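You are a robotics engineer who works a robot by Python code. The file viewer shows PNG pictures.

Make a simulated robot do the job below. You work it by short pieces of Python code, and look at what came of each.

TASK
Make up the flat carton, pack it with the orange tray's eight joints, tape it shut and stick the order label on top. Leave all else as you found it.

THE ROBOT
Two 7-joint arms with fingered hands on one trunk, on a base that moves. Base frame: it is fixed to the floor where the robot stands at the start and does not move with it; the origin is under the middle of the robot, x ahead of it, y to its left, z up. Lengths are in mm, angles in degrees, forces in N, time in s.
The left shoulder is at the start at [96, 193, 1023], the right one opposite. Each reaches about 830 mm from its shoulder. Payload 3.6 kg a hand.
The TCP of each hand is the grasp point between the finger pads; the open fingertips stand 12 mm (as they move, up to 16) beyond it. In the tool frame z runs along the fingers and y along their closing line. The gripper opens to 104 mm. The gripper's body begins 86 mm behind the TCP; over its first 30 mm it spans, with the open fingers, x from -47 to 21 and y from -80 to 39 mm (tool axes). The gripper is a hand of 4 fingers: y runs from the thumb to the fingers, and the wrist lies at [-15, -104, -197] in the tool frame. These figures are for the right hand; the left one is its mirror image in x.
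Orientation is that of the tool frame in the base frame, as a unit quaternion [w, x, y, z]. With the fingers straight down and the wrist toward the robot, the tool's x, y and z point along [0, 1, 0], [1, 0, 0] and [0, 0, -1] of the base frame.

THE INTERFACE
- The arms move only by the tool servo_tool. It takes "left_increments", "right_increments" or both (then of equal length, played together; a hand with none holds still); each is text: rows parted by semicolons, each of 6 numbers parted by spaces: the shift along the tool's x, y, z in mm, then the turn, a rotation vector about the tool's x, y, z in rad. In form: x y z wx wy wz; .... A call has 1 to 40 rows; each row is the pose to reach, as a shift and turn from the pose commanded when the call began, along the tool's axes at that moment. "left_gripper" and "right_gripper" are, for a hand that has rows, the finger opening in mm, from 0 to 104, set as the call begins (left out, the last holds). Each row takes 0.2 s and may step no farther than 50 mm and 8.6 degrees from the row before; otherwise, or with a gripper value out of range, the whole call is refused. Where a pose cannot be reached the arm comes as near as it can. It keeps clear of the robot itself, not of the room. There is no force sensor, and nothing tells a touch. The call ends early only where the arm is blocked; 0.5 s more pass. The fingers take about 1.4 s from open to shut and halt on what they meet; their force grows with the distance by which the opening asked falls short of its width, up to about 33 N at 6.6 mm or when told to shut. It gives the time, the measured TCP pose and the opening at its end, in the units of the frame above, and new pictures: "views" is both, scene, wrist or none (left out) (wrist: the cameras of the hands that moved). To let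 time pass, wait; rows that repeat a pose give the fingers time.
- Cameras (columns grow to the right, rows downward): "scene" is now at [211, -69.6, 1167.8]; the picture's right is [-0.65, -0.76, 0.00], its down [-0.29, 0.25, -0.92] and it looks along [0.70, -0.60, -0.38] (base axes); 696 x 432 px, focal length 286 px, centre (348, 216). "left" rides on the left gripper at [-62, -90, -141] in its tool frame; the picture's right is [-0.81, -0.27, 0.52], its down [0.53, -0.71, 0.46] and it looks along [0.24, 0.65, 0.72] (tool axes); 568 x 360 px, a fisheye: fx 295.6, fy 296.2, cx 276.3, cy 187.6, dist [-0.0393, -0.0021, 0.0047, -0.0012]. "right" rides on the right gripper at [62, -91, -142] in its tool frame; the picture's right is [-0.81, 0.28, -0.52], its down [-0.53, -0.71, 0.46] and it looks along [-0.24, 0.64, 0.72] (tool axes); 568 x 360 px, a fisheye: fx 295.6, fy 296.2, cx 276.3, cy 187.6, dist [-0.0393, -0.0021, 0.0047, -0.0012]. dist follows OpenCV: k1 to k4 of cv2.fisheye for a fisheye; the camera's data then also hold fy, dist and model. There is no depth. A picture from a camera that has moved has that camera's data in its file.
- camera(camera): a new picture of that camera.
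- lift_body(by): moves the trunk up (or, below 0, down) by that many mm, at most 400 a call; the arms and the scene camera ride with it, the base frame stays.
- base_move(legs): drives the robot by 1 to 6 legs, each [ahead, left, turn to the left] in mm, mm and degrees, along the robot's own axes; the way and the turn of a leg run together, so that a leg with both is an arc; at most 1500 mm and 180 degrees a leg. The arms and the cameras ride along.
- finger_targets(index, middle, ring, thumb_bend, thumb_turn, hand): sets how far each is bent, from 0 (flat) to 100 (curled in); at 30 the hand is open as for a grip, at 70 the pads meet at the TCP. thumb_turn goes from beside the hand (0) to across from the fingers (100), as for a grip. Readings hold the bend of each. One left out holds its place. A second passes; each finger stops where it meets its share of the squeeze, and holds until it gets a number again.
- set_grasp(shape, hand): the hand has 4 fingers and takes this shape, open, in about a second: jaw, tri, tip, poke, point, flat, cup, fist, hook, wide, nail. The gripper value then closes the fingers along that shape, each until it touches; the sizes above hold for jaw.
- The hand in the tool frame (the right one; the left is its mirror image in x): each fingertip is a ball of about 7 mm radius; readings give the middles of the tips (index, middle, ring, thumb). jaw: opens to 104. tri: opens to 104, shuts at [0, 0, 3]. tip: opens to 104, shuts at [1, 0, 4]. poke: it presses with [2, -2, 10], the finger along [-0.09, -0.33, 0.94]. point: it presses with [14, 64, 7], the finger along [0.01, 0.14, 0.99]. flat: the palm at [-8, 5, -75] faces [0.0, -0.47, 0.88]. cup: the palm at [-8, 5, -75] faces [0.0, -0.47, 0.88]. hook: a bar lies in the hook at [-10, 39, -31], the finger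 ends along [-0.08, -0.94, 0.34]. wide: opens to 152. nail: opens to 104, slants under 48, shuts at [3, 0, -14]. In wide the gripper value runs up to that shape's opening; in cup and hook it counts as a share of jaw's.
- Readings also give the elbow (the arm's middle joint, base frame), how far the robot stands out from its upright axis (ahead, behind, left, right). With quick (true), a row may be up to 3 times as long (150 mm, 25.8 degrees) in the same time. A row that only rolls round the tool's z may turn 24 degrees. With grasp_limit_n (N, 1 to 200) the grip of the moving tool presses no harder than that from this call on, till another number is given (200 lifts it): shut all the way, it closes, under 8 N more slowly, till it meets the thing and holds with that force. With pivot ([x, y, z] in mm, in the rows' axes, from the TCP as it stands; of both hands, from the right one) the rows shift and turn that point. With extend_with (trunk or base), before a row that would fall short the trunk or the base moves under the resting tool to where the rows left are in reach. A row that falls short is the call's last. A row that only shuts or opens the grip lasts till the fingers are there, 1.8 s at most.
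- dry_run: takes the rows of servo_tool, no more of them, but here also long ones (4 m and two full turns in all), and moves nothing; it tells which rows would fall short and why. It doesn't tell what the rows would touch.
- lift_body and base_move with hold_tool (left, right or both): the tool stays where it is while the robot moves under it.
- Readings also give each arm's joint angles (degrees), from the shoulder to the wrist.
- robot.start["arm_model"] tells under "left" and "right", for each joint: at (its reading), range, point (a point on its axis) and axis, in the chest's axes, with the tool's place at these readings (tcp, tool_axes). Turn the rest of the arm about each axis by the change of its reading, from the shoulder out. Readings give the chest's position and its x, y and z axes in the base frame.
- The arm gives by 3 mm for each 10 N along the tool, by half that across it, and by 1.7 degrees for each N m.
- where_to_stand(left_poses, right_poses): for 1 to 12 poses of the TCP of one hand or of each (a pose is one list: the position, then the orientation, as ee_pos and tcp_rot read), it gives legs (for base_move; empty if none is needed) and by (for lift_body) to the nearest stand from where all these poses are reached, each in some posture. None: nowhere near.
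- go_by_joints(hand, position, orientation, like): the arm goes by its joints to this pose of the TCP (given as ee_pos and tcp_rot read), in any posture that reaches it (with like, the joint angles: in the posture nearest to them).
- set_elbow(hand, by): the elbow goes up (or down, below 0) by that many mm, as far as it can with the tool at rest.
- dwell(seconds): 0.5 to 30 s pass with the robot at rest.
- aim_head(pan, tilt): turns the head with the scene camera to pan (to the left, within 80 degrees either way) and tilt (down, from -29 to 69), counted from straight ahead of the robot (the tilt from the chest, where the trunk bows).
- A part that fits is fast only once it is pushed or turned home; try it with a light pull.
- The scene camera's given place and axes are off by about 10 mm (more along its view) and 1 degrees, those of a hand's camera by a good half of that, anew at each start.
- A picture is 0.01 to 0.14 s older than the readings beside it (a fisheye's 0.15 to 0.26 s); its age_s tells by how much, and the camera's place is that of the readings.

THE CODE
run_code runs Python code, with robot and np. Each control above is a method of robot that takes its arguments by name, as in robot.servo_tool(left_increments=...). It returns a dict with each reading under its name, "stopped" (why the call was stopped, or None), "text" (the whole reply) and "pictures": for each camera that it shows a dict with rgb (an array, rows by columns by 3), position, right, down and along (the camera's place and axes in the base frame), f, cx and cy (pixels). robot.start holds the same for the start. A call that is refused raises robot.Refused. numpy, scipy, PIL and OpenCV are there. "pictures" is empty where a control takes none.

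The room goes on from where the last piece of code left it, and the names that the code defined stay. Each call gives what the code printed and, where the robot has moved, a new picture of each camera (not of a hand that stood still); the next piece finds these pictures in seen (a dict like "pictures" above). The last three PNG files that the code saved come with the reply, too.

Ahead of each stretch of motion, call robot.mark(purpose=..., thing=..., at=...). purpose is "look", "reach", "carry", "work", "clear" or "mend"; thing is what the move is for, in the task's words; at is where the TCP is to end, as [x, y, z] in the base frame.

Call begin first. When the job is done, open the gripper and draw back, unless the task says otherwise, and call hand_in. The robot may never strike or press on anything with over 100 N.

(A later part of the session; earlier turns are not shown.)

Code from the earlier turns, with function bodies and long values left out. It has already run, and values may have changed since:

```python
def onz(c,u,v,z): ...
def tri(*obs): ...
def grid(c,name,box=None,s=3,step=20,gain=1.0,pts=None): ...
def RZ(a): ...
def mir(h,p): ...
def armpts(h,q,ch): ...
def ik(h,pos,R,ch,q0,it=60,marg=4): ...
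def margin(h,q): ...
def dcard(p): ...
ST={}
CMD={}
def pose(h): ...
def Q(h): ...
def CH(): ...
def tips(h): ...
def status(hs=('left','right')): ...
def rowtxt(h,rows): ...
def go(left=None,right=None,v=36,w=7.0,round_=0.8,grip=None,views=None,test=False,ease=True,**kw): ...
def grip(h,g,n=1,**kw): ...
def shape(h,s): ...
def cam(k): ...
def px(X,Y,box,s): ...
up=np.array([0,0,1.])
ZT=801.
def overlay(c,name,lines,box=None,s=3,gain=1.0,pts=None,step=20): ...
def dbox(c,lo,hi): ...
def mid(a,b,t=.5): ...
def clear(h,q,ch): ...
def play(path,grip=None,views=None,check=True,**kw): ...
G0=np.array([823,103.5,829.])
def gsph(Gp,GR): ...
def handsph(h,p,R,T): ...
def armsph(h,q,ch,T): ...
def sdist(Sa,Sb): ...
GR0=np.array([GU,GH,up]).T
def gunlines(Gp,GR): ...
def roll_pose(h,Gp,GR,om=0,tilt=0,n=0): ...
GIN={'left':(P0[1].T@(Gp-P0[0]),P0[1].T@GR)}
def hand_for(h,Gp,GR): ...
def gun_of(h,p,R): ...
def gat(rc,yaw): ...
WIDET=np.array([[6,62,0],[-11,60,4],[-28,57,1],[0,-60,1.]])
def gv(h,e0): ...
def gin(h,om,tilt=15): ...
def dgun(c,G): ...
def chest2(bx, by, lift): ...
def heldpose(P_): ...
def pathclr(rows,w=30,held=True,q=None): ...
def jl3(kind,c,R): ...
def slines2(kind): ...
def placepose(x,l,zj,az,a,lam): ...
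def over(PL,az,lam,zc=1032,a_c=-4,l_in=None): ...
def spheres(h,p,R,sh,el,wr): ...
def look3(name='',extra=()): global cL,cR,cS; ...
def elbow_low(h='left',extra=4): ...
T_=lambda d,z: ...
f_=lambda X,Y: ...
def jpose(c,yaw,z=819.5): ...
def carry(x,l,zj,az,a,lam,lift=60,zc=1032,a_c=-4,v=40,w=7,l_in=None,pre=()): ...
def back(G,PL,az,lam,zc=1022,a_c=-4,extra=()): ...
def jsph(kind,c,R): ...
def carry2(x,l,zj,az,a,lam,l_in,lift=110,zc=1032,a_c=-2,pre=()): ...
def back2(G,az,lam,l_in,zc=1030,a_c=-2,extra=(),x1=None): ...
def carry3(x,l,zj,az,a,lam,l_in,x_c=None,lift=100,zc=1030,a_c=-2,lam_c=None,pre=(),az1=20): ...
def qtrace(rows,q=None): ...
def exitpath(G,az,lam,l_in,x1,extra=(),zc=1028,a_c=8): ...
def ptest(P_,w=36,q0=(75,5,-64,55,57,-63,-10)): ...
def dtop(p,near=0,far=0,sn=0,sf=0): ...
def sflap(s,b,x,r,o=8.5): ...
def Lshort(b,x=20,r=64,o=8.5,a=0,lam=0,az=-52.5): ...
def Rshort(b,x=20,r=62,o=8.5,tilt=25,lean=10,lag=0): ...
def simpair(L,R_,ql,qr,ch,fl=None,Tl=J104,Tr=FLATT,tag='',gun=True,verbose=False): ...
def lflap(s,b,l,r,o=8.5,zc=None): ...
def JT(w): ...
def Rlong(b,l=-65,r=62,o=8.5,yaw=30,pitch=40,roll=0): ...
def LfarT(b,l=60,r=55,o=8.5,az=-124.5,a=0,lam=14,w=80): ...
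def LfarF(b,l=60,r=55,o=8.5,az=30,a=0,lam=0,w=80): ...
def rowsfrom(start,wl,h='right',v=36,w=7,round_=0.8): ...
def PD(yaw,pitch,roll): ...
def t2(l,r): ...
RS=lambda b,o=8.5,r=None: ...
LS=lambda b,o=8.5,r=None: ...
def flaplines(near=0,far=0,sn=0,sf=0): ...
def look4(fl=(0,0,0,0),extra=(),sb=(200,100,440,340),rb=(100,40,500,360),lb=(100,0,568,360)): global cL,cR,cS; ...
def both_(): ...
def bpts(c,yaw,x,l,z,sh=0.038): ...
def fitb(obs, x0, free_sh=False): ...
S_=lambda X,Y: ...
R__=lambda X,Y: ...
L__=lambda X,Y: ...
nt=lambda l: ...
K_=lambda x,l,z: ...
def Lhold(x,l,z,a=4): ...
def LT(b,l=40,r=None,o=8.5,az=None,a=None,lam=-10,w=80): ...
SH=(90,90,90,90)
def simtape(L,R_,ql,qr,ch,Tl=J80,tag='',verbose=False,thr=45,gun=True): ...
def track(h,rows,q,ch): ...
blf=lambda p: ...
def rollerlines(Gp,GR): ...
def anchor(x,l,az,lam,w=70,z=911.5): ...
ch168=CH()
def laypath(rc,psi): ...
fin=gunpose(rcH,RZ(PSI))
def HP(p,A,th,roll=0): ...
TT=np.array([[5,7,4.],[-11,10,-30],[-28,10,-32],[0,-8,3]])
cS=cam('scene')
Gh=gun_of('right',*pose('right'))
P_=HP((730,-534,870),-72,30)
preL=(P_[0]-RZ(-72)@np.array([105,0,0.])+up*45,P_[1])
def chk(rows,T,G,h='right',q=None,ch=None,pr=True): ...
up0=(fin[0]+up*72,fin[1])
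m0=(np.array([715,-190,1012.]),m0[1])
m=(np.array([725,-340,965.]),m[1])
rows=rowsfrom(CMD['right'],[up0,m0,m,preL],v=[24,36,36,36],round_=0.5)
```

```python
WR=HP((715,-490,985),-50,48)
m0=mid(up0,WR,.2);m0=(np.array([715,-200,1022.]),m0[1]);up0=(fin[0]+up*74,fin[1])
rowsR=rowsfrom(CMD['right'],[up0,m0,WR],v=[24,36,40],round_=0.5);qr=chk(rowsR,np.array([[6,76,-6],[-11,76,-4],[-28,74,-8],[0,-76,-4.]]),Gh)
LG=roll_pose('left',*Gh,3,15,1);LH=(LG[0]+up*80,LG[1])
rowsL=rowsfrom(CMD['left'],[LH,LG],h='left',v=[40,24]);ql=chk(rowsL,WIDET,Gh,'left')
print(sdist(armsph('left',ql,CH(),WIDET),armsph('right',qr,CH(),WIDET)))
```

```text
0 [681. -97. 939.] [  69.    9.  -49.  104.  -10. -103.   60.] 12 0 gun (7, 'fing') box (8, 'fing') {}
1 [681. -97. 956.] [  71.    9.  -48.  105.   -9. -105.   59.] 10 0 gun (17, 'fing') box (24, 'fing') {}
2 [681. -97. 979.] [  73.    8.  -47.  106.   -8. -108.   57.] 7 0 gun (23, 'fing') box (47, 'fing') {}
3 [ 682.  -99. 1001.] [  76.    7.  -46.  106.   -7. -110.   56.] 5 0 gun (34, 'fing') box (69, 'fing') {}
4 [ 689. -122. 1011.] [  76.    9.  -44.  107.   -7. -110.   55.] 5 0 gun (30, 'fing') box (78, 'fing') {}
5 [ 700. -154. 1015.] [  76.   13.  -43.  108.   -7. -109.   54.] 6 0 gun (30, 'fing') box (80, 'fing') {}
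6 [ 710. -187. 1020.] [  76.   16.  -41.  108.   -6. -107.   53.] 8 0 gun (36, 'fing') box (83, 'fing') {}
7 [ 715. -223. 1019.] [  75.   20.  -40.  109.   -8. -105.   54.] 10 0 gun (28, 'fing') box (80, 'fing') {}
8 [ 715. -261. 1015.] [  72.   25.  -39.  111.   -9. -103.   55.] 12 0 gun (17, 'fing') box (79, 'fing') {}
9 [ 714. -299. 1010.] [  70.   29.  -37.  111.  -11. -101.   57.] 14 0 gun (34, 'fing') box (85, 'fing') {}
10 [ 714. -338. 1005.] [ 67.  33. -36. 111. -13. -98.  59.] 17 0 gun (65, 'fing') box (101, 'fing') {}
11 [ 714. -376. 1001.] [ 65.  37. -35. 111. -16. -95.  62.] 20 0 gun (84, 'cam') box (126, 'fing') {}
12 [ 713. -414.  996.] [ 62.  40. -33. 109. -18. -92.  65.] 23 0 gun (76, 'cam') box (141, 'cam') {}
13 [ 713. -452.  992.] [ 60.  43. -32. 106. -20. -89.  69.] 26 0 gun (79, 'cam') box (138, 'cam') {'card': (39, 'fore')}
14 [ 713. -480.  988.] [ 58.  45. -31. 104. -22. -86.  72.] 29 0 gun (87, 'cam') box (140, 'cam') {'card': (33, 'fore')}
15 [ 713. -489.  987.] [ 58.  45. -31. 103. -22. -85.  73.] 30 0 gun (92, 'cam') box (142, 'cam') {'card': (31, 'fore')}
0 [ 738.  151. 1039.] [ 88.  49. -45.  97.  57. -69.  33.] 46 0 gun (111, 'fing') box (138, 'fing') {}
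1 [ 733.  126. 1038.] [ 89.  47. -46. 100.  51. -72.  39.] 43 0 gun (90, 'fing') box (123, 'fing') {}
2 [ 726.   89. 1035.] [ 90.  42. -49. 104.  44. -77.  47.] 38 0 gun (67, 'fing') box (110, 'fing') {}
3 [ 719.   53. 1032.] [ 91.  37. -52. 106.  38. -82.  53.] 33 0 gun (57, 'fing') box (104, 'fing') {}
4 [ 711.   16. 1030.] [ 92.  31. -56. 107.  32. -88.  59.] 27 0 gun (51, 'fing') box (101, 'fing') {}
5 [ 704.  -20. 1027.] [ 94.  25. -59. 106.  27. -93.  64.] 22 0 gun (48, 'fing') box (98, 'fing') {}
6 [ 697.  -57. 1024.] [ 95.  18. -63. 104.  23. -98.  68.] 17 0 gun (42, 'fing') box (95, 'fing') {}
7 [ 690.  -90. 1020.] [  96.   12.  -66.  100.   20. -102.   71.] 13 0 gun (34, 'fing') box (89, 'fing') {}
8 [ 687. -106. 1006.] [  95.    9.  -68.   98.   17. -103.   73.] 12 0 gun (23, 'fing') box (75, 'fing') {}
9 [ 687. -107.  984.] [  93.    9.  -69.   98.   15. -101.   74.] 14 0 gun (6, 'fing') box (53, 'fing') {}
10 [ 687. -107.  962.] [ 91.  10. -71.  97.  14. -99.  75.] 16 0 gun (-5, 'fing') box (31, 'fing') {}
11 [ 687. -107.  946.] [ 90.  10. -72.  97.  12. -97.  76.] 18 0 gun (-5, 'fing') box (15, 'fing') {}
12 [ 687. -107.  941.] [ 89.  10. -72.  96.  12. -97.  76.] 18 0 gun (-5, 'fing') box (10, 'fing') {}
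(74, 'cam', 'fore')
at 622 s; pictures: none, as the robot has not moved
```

```python
WR=HP((720,-472,988),-50,48)
robot.mark(purpose='clear',thing='tape gun',at=[float(x) for x in WR[0]])
play({'right':[(fin[0]+up*d,fin[1]) for d in(3,5,6)]},grip={'right':138});print(ST['right_grip_width'])
go(right=[up0,m0,WR],v=[24,36,40],round_=0.5);status()
cL=cam('left');overlay(cL,'l.png',gunlines(*Gh),(400,60,568,360),3.5,gain=1.6)
cS=cam('scene');overlay(cS,'s.png',gunlines(*Gh),(200,110,440,330),5,gain=1.3)
cR=cam('right');grid(cR,'r.png',None,2.4,gain=1.0)
```

```text
140.0
left tcp [ 740.9  158.8 1041.5] err [ 0.9 -1.2  1.5] rot [ 0.2 -0.1 -0.5] q [ 89.  49. -44.  95.  59. -69.  30.] el [376.0, 350.5, 1099.9] w 69.0 {}
right tcp [ 716.6 -471.   990.4] err [-1.3  0.1  0.2] rot [-0.1  0.1  0.1] q [ 60.  43. -33. 103. -23. -88.  72.] el [330.2, -456.9, 999.4] w 139.7 {'card': (39, 'fore')}
t 627.1 base [105.5, -65.5, 0.1] chest [156.4, -64.0, 1194.1]
at 627 s; pictures: scene, right, l.png, s.png, r.png
```

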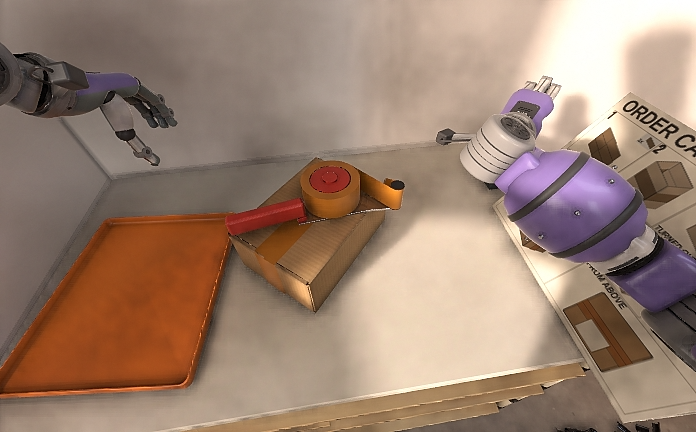

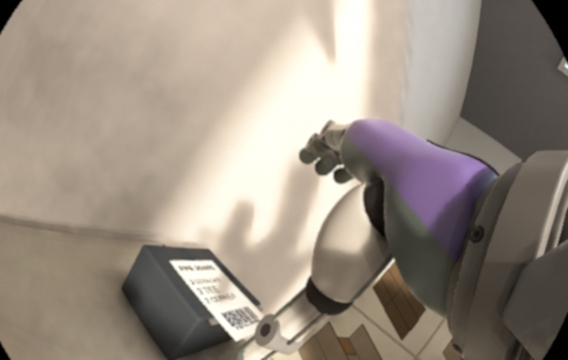

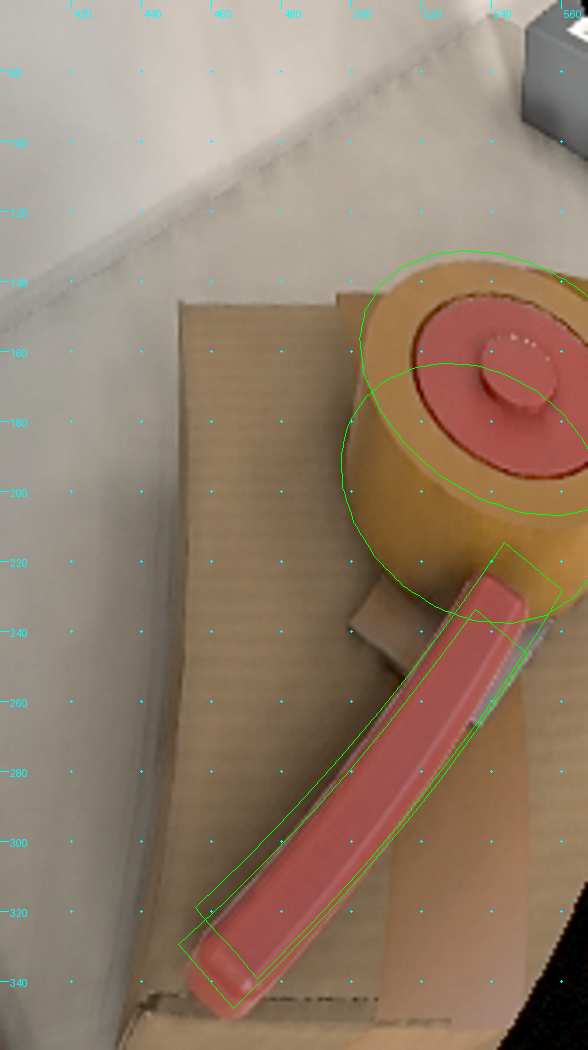

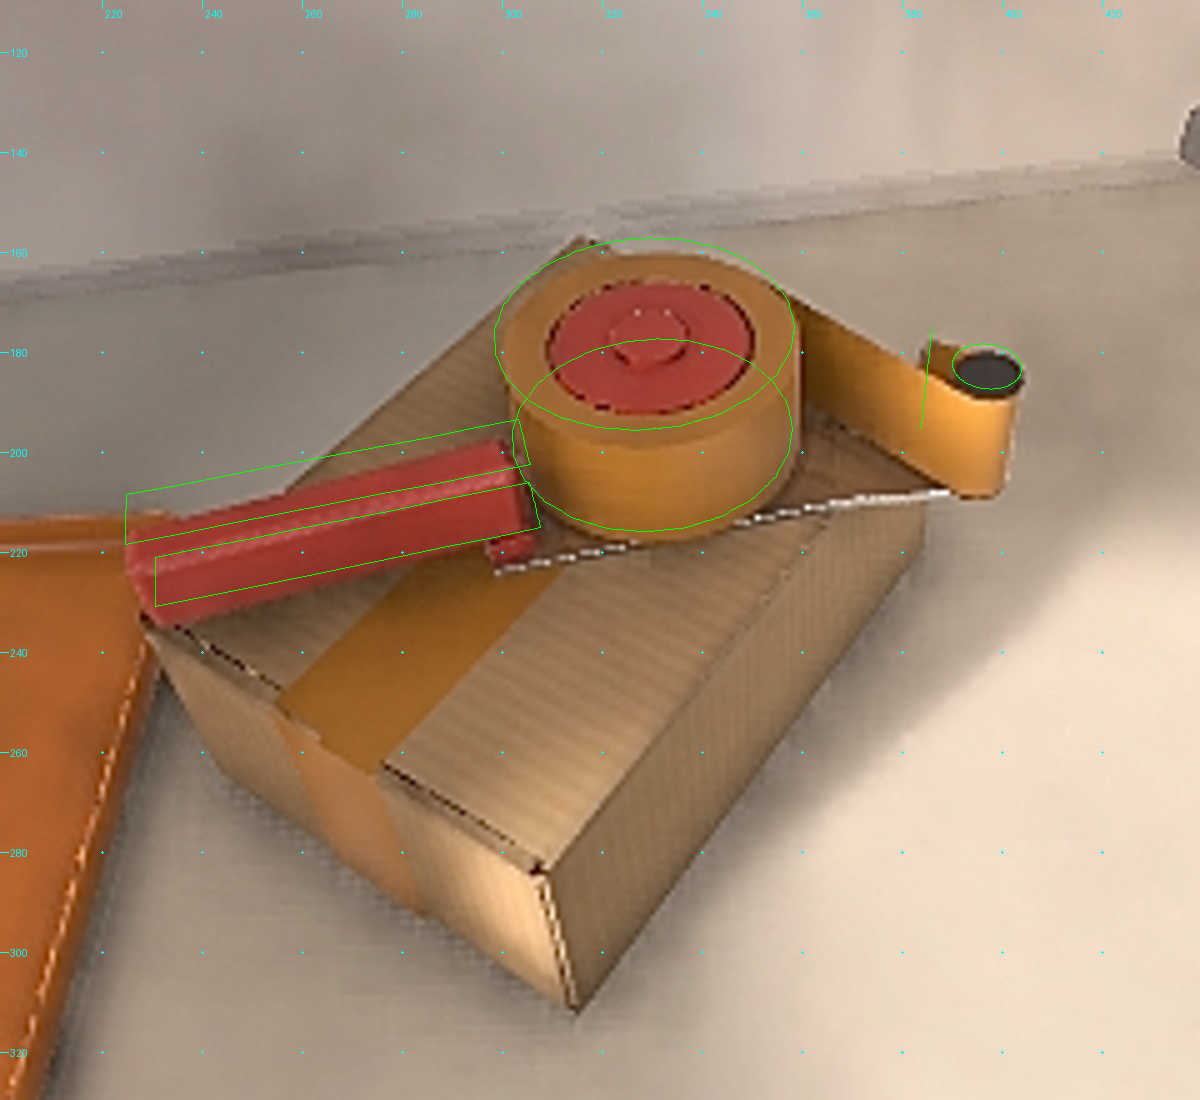

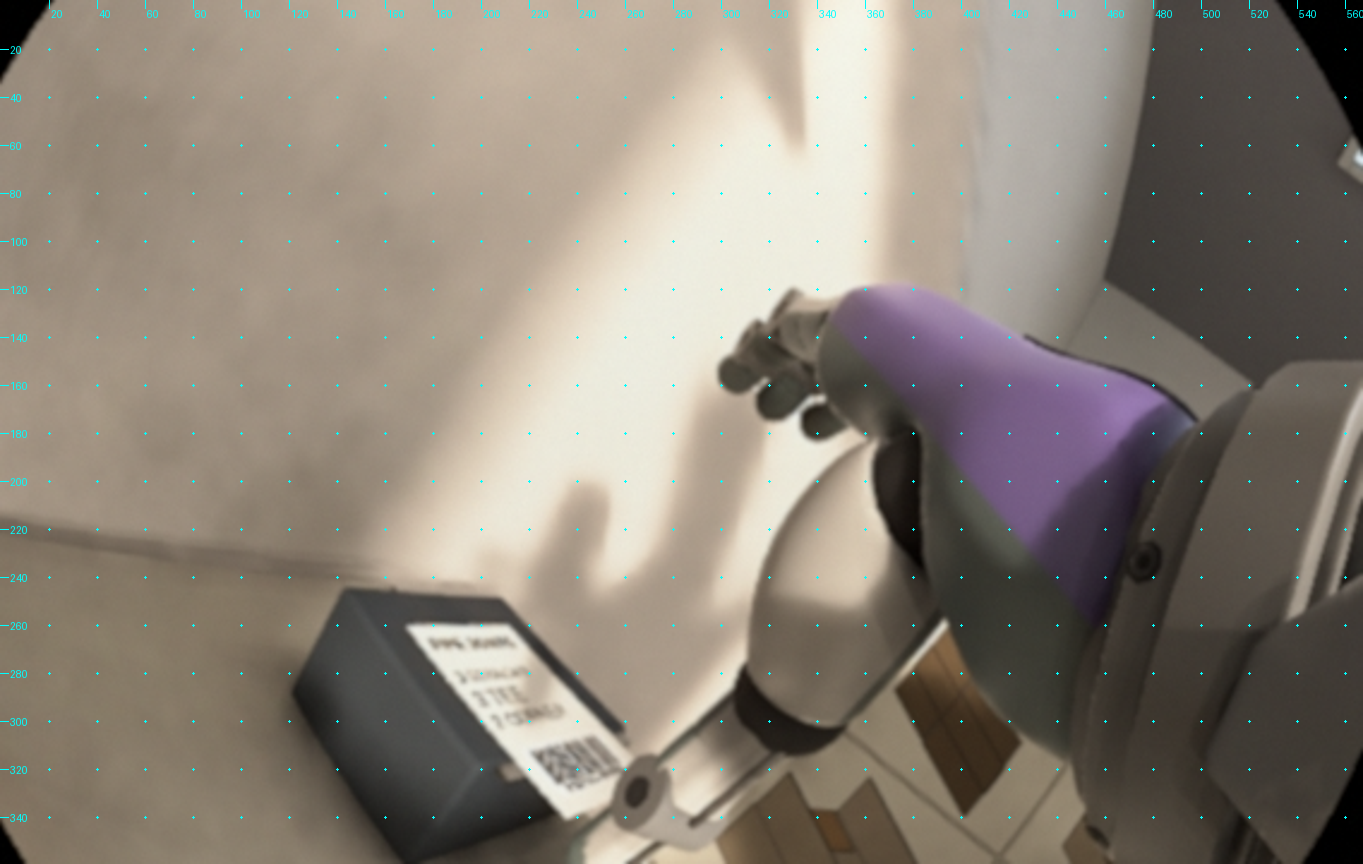

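```python
cRl1=cR
bS=(200,110,440,330);bLl=(400,60,568,360)
hub,e=tri((cS,*px(650,333,bS,5)),(cL,*px(519,368,bLl,3.5)));print(hub,e)
red=onz(cS,*px(651,347,bS,5),958.5);rol=onz(cS,*px(989,375,bS,5),957.5);print(red,rol,onz(cL,*px(519,368,bLl,3.5),hub[2]),Gh[0]+Gh[1]@[54,110,0],Gh[0])
d=red-rol;yaw=np.degrees(np.arctan2(d[1],d[0]))-np.degrees(np.arctan2(110,54));print(yaw,np.linalg.norm(d))
rc=np.r_[(red[:2]+hub[:2])/2,933];Gh2=gat(rc,yaw)
overlay(cL,'l.png',gunlines(*Gh2),bLl,3.5,gain=1.6);overlay(cS,'s.png',gunlines(*Gh2),bS,5,gain=1.3)
```

```text
[ 684.9 -103.4  962.1] [0.5, 0.5]
[ 680.7 -102.7  958.5] [ 642.8 -217.1  957.5] [ 685.3 -104.   962.1] [ 686.3 -101.2  938. ] [ 642.3 -215.5  937.1]
7.806245606881973 120.52589179355627
at 627 s; pictures: l.png, s.png
```

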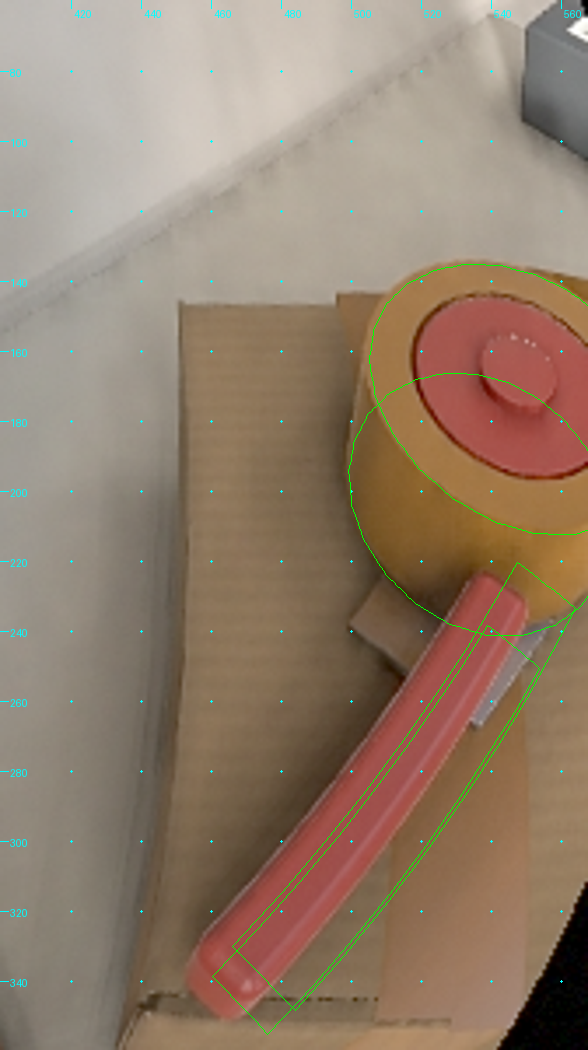

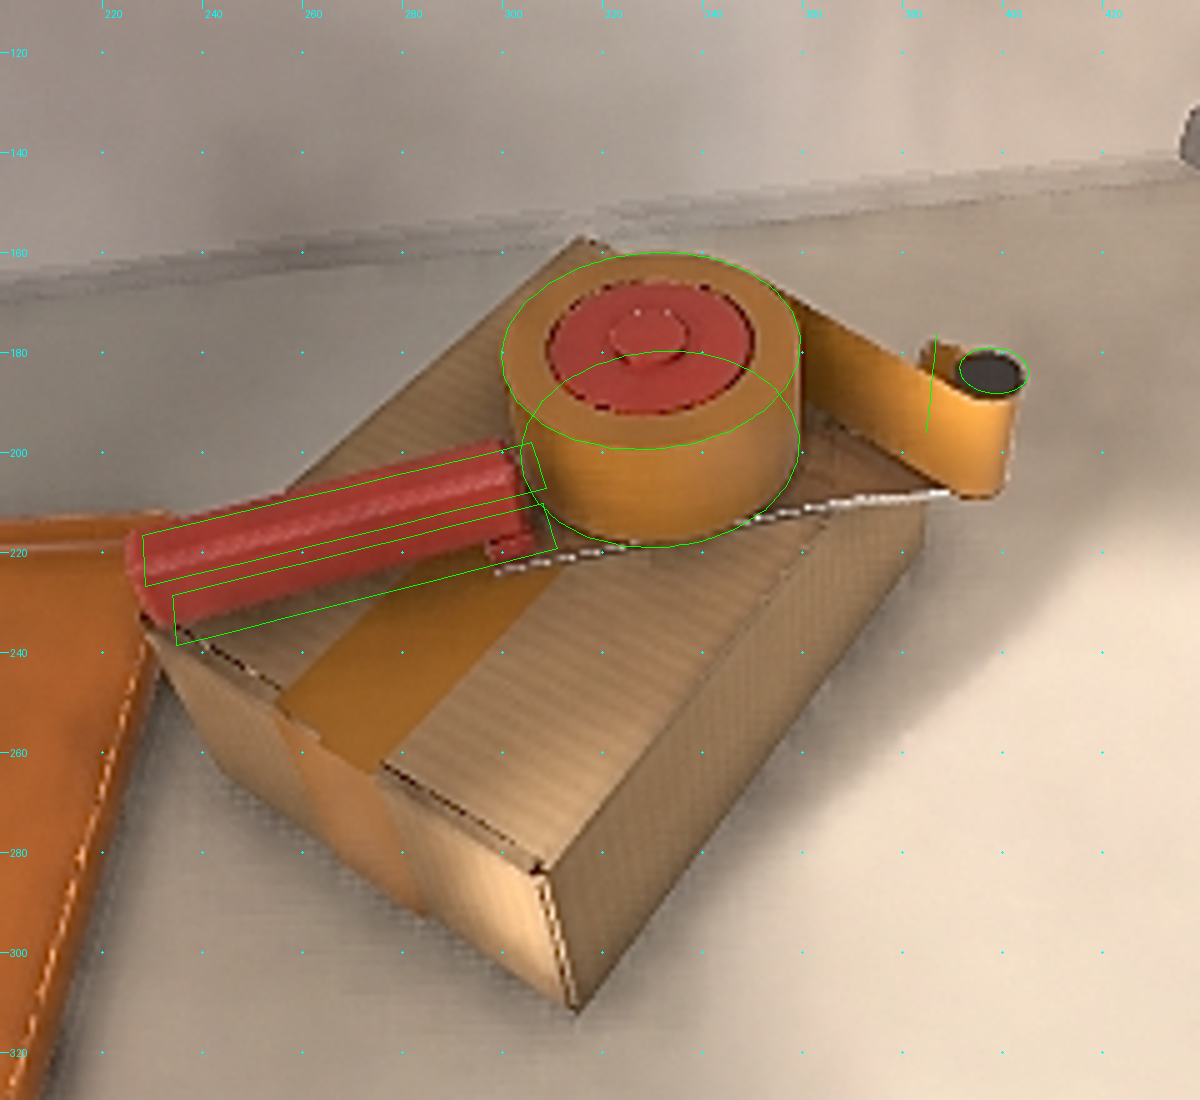

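```python
Gh2=gat([685,-103,933],6.0);OML=6
LG=roll_pose('left',*Gh2,OML,15,1);LH=(LG[0]+up*78,LG[1]);GIN['left']=gin('left',OML,15)
W138=np.array([[6,76,-6],[-11,76,-4],[-28,74,-8],[0,-76,-4.]])
rowsL=rowsfrom(CMD['left'],[LH,LG],h='left',v=[40,24],round_=0.4);ql=chk(rowsL,W138,Gh2,'left')
print(sdist(armsph('left',ql,CH(),W138),armsph('right',Q('right'),CH(),W138)))
HOME=hand_for('left',G0,GR0);c1=(LG[0]+up*42,LG[1]);c2=mid(LG,HOME,.8);c2=(np.r_[c2[0][:2],965],c2[1]);c3=(HOME[0]+up*60,HOME[1])
rows=rowsfrom(LG,[c1,c2,c3],h='left',v=[22,34,28],round_=0.6);q=ql
for P_ in rows:
    q,e=ik('left',*P_,CH(),q,it=25,marg=1);Gg=gsph(*gun_of('left',*P_))
    print(np.round(P_[0]),np.round(q),round(margin('left',q)),round(e),'gbox',round(min(dtop(c,*SH)-r for c,r,_ in Gg)),'gtray',round(min(dbox(c,[410,113,ZT],[812,466,821])-r for c,r,_ in Gg)),'gwall',round(min(min(972+.028*c[1]-c[0],494-.028*c[0]-c[1])-r for c,r,_ in Gg)),{k:v for k,v in clear('left',q,CH()).items() if v[0]<50})
ch145=chest2(105.5,-65.5,143);print(track('left',[(HOME[0]+up*d,HOME[1]) for d in(35,20,0)],q,ch145))
```

```text
0 [ 738.  152. 1039.] [ 88.  49. -44.  97.  57. -69.  33.] 46 0 gun (117, 'fing') box (137, 'fing') {}
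1 [ 733.  126. 1037.] [ 89.  47. -46. 101.  51. -72.  40.] 43 0 gun (95, 'fing') box (121, 'fing') {}
2 [ 726.   90. 1033.] [ 89.  42. -49. 105.  43. -77.  48.] 38 0 gun (71, 'fing') box (108, 'fing') {}
3 [ 718.   53. 1030.] [ 90.  37. -52. 107.  37. -83.  55.] 32 0 gun (60, 'fing') box (103, 'fing') {}
4 [ 711.   17. 1026.] [ 92.  31. -56. 108.  30. -89.  61.] 26 0 gun (55, 'fing') box (99, 'fing') {}
5 [ 704.  -19. 1023.] [ 93.  25. -59. 107.  25. -95.  66.] 20 0 gun (52, 'fing') box (94, 'fing') {}
6 [ 696.  -56. 1019.] [  94.   18.  -63.  104.   21. -100.   70.] 15 0 gun (48, 'fing') box (90, 'fing') {}
7 [ 689.  -92. 1016.] [  95.   10.  -66.  100.   17. -104.   74.] 11 0 gun (42, 'fing') box (85, 'fing') {}
8 [ 686. -108. 1002.] [  94.    7.  -68.   97.   15. -105.   76.] 10 0 gun (34, 'fing') box (71, 'fing') {}
9 [ 686. -108.  979.] [  92.    8.  -70.   97.   13. -103.   77.] 12 0 gun (20, 'fing') box (48, 'fing') {}
10 [ 686. -108.  957.] [  90.    8.  -71.   96.   11. -101.   79.] 14 0 gun (12, 'fing') box (26, 'fing') {}
11 [ 686. -108.  941.] [ 89.   9. -73.  95.  10. -99.  80.] 16 0 gun (8, 'fing') box (10, 'fing') {}
12 [ 686. -108.  936.] [ 89.   9. -73.  95.  10. -99.  80.] 16 0 gun (6, 'fing') box (5, 'fing') {}
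(48, 'cam', 'fore')
[ 686. -108.  941.] [ 89.   9. -73.  95.  10. -99.  80.] 16 0 gbox 31 gtray 68 gwall 97 {}
[ 686. -108.  955.] [  90.    8.  -72.   96.   11. -101.   79.] 14 0 gbox 43 gtray 82 gwall 97 {}
[ 686. -104.  972.] [  92.    9.  -70.   97.   13. -102.   77.] 13 0 gbox 60 gtray 101 gwall 95 {}
[691. -82. 975.] [  93.   12.  -69.   98.   16. -102.   73.] 13 0 gbox 69 gtray 112 gwall 86 {}
[698. -51. 972.] [  93.   16.  -68.   98.   20. -100.   68.] 15 0 gbox 77 gtray 118 gwall 73 {}
[704. -20. 969.] [ 94.  20. -67.  98.  24. -98.  63.] 17 0 gbox 91 gtray 120 gwall 60 {}
[710.   9. 964.] [ 94.  23. -67.  97.  27. -96.  57.] 19 0 gbox 106 gtray 120 gwall 49 {}
[713.  25. 947.] [ 93.  25. -67.  96.  27. -94.  55.] 21 0 gbox 110 gtray 106 gwall 42 {}
[715.  34. 922.] [ 91.  26. -69.  94.  27. -91.  54.] 24 0 gbox 111 gtray 84 gwall 39 {}
[717.  43. 898.] [ 90.  26. -70.  92.  26. -88.  54.] 27 0 gbox 117 gtray 61 gwall 36 {}
[718.  49. 881.] [ 88.  27. -70.  91.  25. -86.  53.] 29 0 gbox 122 gtray 45 gwall 34 {}
[719.  51. 875.] [ 88.  27. -71.  90.  25. -85.  53.] 30 0 gbox 124 gtray 39 gwall 33 {}
(array([ 87.2,  26.6, -71.5,  89.3,  21.5, -82.2,  54.6]), 29, {})
at 627 s; pictures: none, as the robot has not moved
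```

```python
GIN['left']=(LG[1].T@(Gh2[0]-LG[0]),LG[1].T@Gh2[1])
HOME=hand_for('left',G0,GR0);print(HOME[0]);c1=(LG[0]+up*42,LG[1]);c2=mid(LG,HOME,.75);c2=(np.r_[c2[0][:2],965],c2[1]);c3=(HOME[0]+up*60,HOME[1])
rows=rowsfrom(LG,[c1,c2,c3],h='left',v=[22,34,28],round_=0.6);q=ql
for P_ in rows:
    q,e=ik('left',*P_,CH(),q,it=25,marg=1);Gg=gsph(*gun_of('left',*P_))
    print(np.round(P_[0]),np.round(q),round(margin('left',q)),round(e),'gbox',round(min(dtop(c,*SH)-r for c,r,_ in Gg)),'gtray',round(min(dbox(c,[410,113,ZT],[812,466,821])-r for c,r,_ in Gg)),'gwall',round(min(min(972+.028*c[1]-c[0],494-.028*c[0]-c[1])-r for c,r,_ in Gg)),{k:v for k,v in clear('left',q,CH()).items() if v[0]<50})
ch145=chest2(105.5,-65.5,143);print(track('left',[(HOME[0]+up*d,HOME[1]) for d in(35,20,0)],q,ch145),track('left',[(HOME[0]+up*d,HOME[1]) for d in(35,20,0)],q,CH()))
S=handsph('left',*HOME,W138);print(min(972+.028*c[1]-c[0]-r for c,r,_ in S),[np.round(HOME[0]+HOME[1]@mir('left',t)) for t in W138])
```

```text
[887.5 201.9 831.9]
[ 686. -108.  941.] [ 89.   9. -73.  95.  10. -99.  80.] 16 0 gbox -3 gtray 110 gwall 227 {}
[ 686. -108.  956.] [  90.    8.  -72.   96.   11. -101.   79.] 14 0 gbox 12 gtray 124 gwall 227 {}
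[ 689. -104.  973.] [  92.    9.  -70.   97.   13. -102.   77.] 13 0 gbox 30 gtray 139 gwall 225 {}
[703. -82. 976.] [ 92.  12. -69.  97.  14. -99.  75.] 16 0 gbox 33 gtray 137 gwall 211 {}
[721. -55. 975.] [ 92.  17. -68.  97.  16. -94.  72.] 21 0 gbox 31 gtray 133 gwall 194 {}
[738. -28. 973.] [ 92.  20. -66.  96.  18. -89.  69.] 26 0 gbox 30 gtray 132 gwall 177 {}
[756.  -0. 972.] [ 92.  24. -65.  94.  20. -84.  66.] 31 0 gbox 28 gtray 125 gwall 159 {}
[774.  27. 970.] [ 92.  27. -64.  91.  22. -79.  63.] 36 0 gbox 26 gtray 115 gwall 142 {}
[792.  54. 969.] [ 93.  29. -63.  88.  24. -73.  59.] 42 0 gbox 25 gtray 111 gwall 125 {}
[809.  82. 967.] [ 93.  31. -62.  83.  27. -68.  54.] 47 0 gbox 28 gtray 109 gwall 108 {}
[827. 109. 966.] [ 94.  32. -62.  78.  31. -62.  49.] 53 0 gbox 38 gtray 108 gwall 91 {}
[842. 132. 957.] [ 94.  32. -62.  72.  33. -57.  44.] 55 0 gbox 52 gtray 99 gwall 77 {}
[854. 150. 941.] [ 94.  32. -62.  66.  35. -52.  40.] 55 0 gbox 65 gtray 83 gwall 65 {}
[865. 167. 924.] [ 93.  31. -62.  60.  38. -47.  35.] 54 0 gbox 84 gtray 67 gwall 54 {}
[877. 185. 908.] [ 94.  29. -62.  51.  43. -41.  28.] 49 0 gbox 104 gtray 52 gwall 43 {}
[885. 198. 896.] [ 94.  27. -62.  44.  47. -37.  21.] 42 0 gbox 119 gtray 42 gwall 35 {}
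[888. 202. 892.] [ 94.  26. -62.  41.  49. -36.  19.] 39 0 gbox 124 gtray 39 gwall 33 {}
(array([ 94.2,  25.6, -61.7,  39.7,  47.7, -32. ,  19.3]), 38, {'tray': 53}) (array([ 92.2,  18.8, -60.8,  24.6,  56. , -25.4,   7.1]), 23, {'tray': 53})
10.074986951977394 [array([959., 196., 857.]), array([960., 213., 855.]), array([957., 230., 859.]), array([813., 202., 816.])]
at 627 s; pictures: none, as the robot has not moved
```

```python
robot.mark(purpose='reach',thing='tape gun',at=[float(x) for x in LG[0]])
shape('left','wide')
play({'left':rowsL},grip={'left':138});status(('left',))
print([np.round(Gh2[1].T@(t-Gh2[0])) for t in tips('left')])
cL=cam('left');overlay(cL,'l.png',gunlines(*Gh2),None,2.4,gain=1.6)
cS=cam('scene');overlay(cS,'s.png',gunlines(*Gh2),bS,5,gain=1.3)
```

```text
left tcp [ 685.3 -108.9  937.4] err [-0.3 -0.4  1.5] rot [ 0.1 -0.3 -0.2] q [ 88.   8. -72.  95.   9. -99.  80.] el [451.1, 148.4, 1041.0] w 137.7 {}
t 630.9 base [105.5, -65.5, 0.1] chest [156.4, -64.0, 1193.7]
[array([126., 106.,  32.]), array([123., 122.,  31.]), array([121., 139.,  35.]), array([-22.,  96.,  -8.])]
at 631 s; pictures: scene, left, l.png, s.png
```

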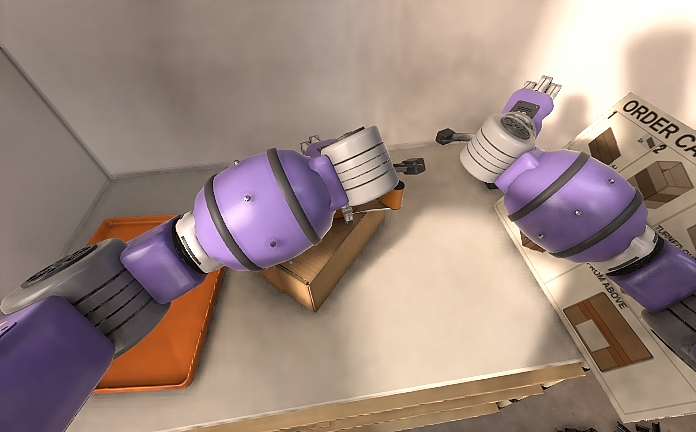

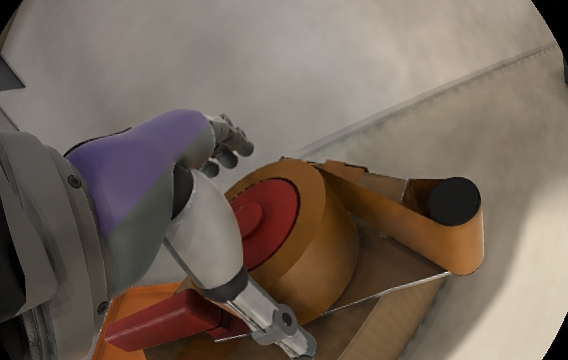

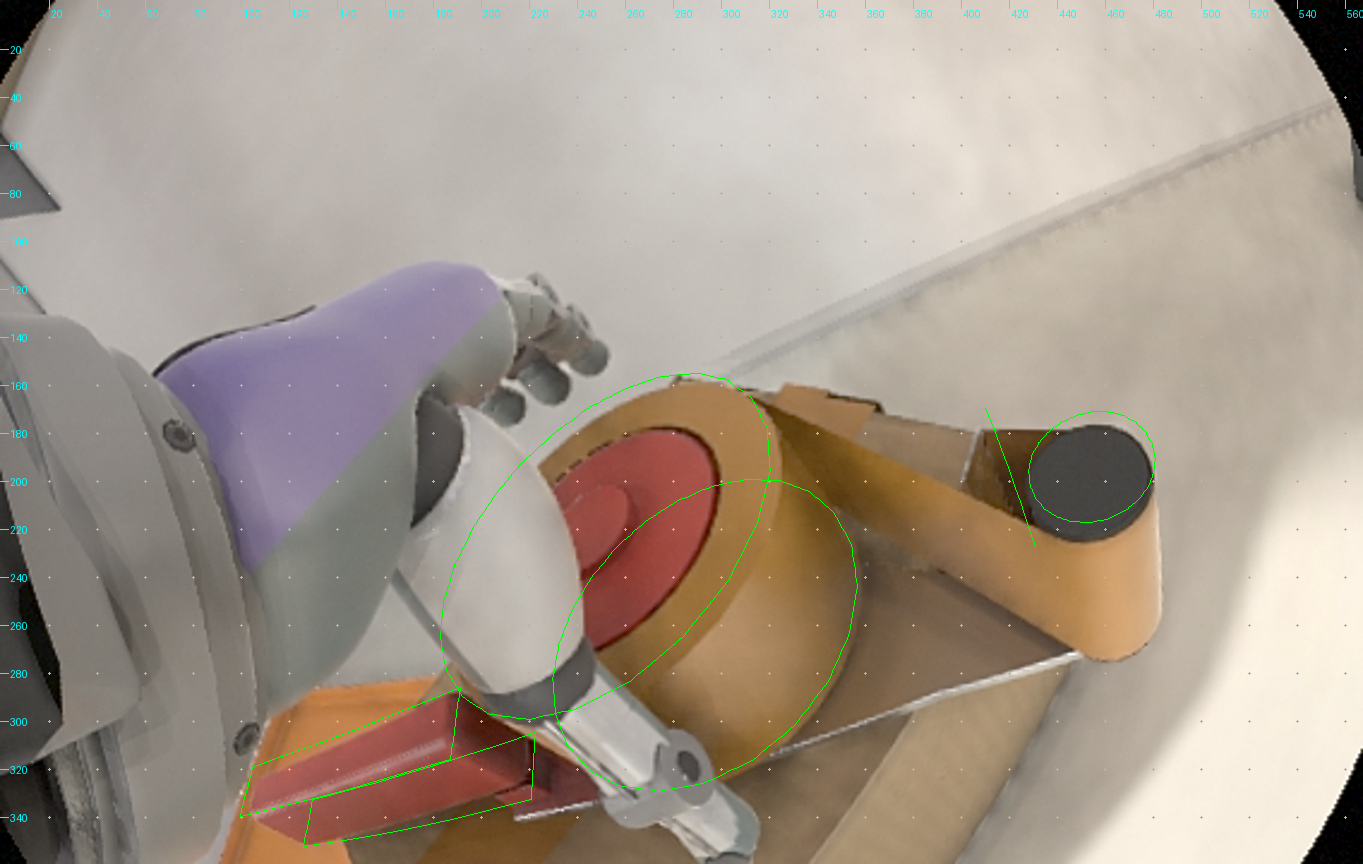

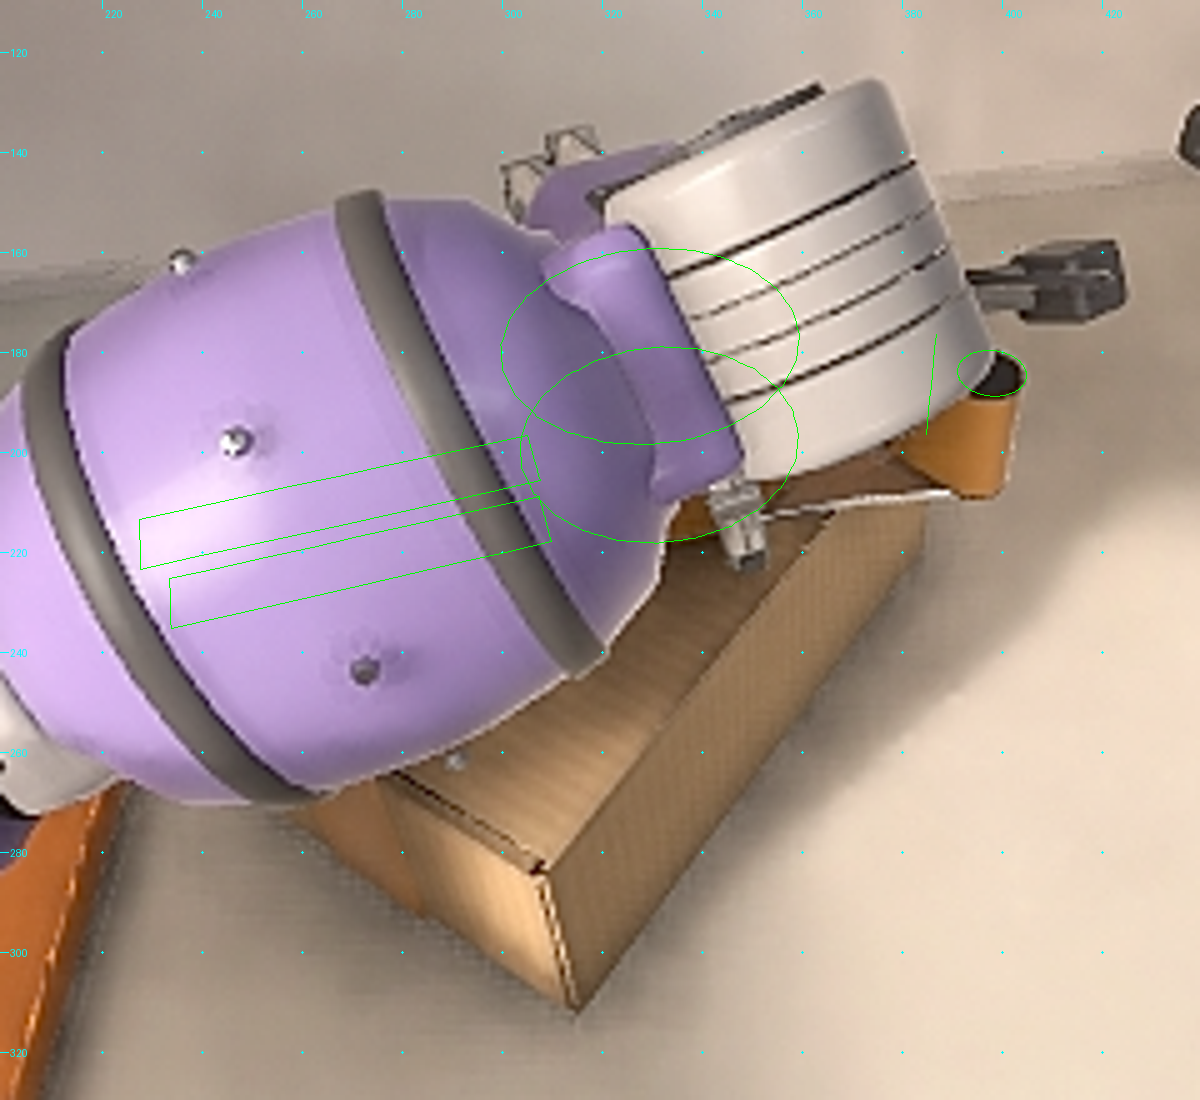

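```python
LG2=(LG[0]-up*4.5,LG[1])
play({'left':[LG2]});grip('left',0);print(ST['left_grip_width'],ST['left_fingertips'])
Pn=pose('left');Gt=(Gh2[0]-up*1.0,Gh2[1]);print([np.round(Gt[1].T@(t-Gt[0])) for t in tips('left')])
GIN['left']=(Pn[1].T@(Gt[0]-Pn[0]),Pn[1].T@Gt[1]);HOME=hand_for('left',G0+np.array([-2,0,0]),GR0)
robot.mark(purpose='carry',thing='tape gun',at=[float(x) for x in HOME[0]])
c1=(LG2[0]+up*45,LG2[1]);go(left=[c1],v=18);print(ST['left_grip_width'],ST['left_fingertips'],gv('left',np.zeros(3)))
cL=cam('left');overlay(cL,'l.png',gunlines(*gun_of('left',*pose('left'))),None,2.4,gain=1.6)
```

```text
126.4 [[-6.2, 65.6, 0.3], [11.2, 59.8, 4.2], [26.9, 57.2, 0.1], [-0.1, -78.4, -9.7]]
[array([119., 104.,  18.]), array([112., 121.,  13.]), array([107., 136.,  16.]), array([-23.,  96., -10.])]
97.4 [[-6.3, 62.4, 1.0], [10.6, 55.7, 3.7], [27.6, 52.2, 0.9], [-1.6, -60.6, 0.8]] ('give x,l,z', array([-0.1, -1.2,  2.8]), 'rot', array([-0.3, -0.1, -0.1]))
at 634 s; pictures: scene, left, l.png
```

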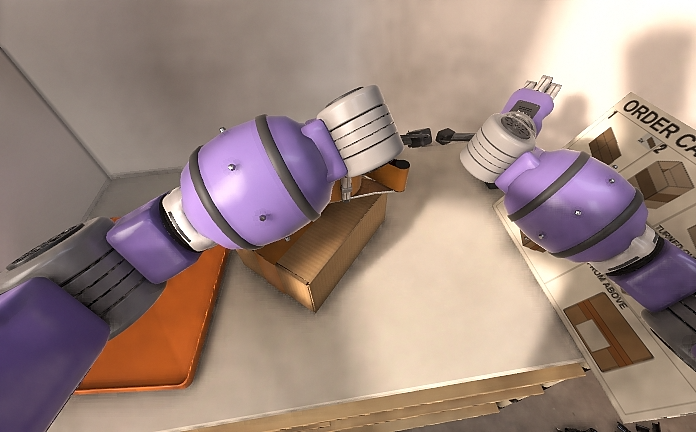

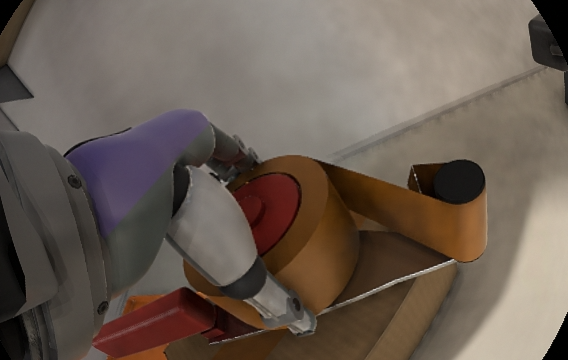

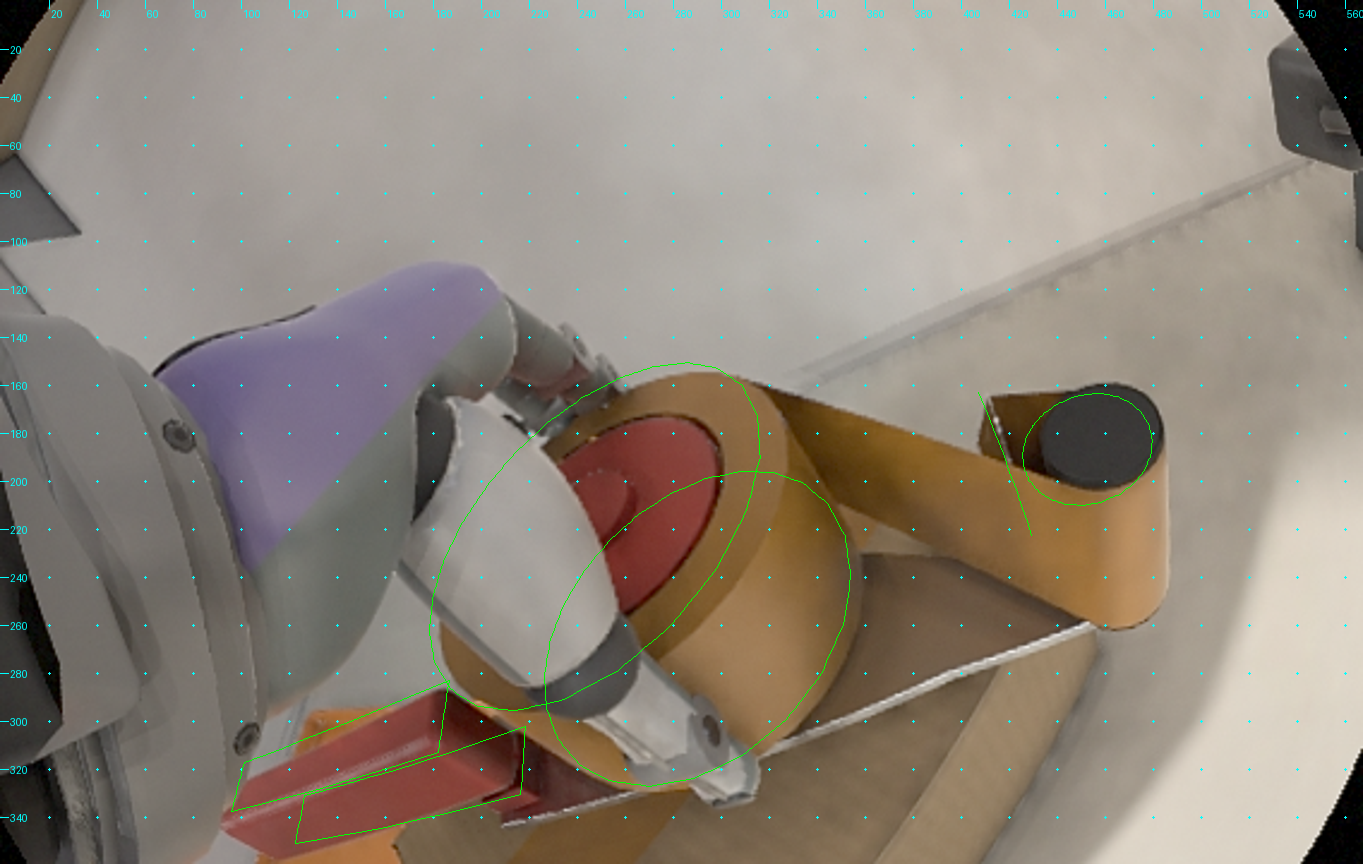

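```python
c2=mid(LG2,HOME,.75);c2=(np.r_[c2[0][:2],975],c2[1]);c3=(HOME[0]+up*30,HOME[1])
rows=rowsfrom(CMD['left'],[c2,(HOME[0]+up*65+np.array([-4,-6,0]),HOME[1]),c3],h='left',v=[32,28,18],round_=0.6)
print(track('left',rows,Q('left'),CH()),robot.dry_run(left_increments=rowtxt('left',rows+[HOME]))['text'][:300])
play({'left':rows});status(('left',));print(ST['left_fingertips'])
G_=gun_of('left',*pose('left'))
cL=cam('left');overlay(cL,'l.png',gunlines(*G_),None,2.4,gain=1.6)
cS=cam('scene');overlay(cS,'s.png',gunlines(*G_)+gunlines(G0,GR0),(60,80,300,300),5,gain=1.5)
```

```text
(array([ 92.3,  24.1, -61.3,  36.4,  49.6, -30.9,  16.4]), 13, {}) every row is in reach
left fingertips at the last pose, as now bent (base frame): [[947.0, 193.0, 849.0], [942.0, 210.0, 845.0], [938.0, 227.0, 847.0], [829.0, 199.0, 816.0]]
left tcp [887.6 198.7 862.1] err [ 1.2 -2.2  1.7] rot [-0.2 -0.1 -0.2] q [ 92.  23. -59.  36.  48. -31.  15.] el [448.8, 233.5, 1074.0] w 98.0 {}
t 638.2 base [105.5, -65.5, 0.1] chest [157.0, -63.9, 1194.1]
[[-6.3, 62.4, 1.0], [11.6, 57.1, 5.3], [27.6, 52.2, 0.9], [-1.6, -60.6, 0.8]]
at 638 s; pictures: scene, left, l.png, s.png
```

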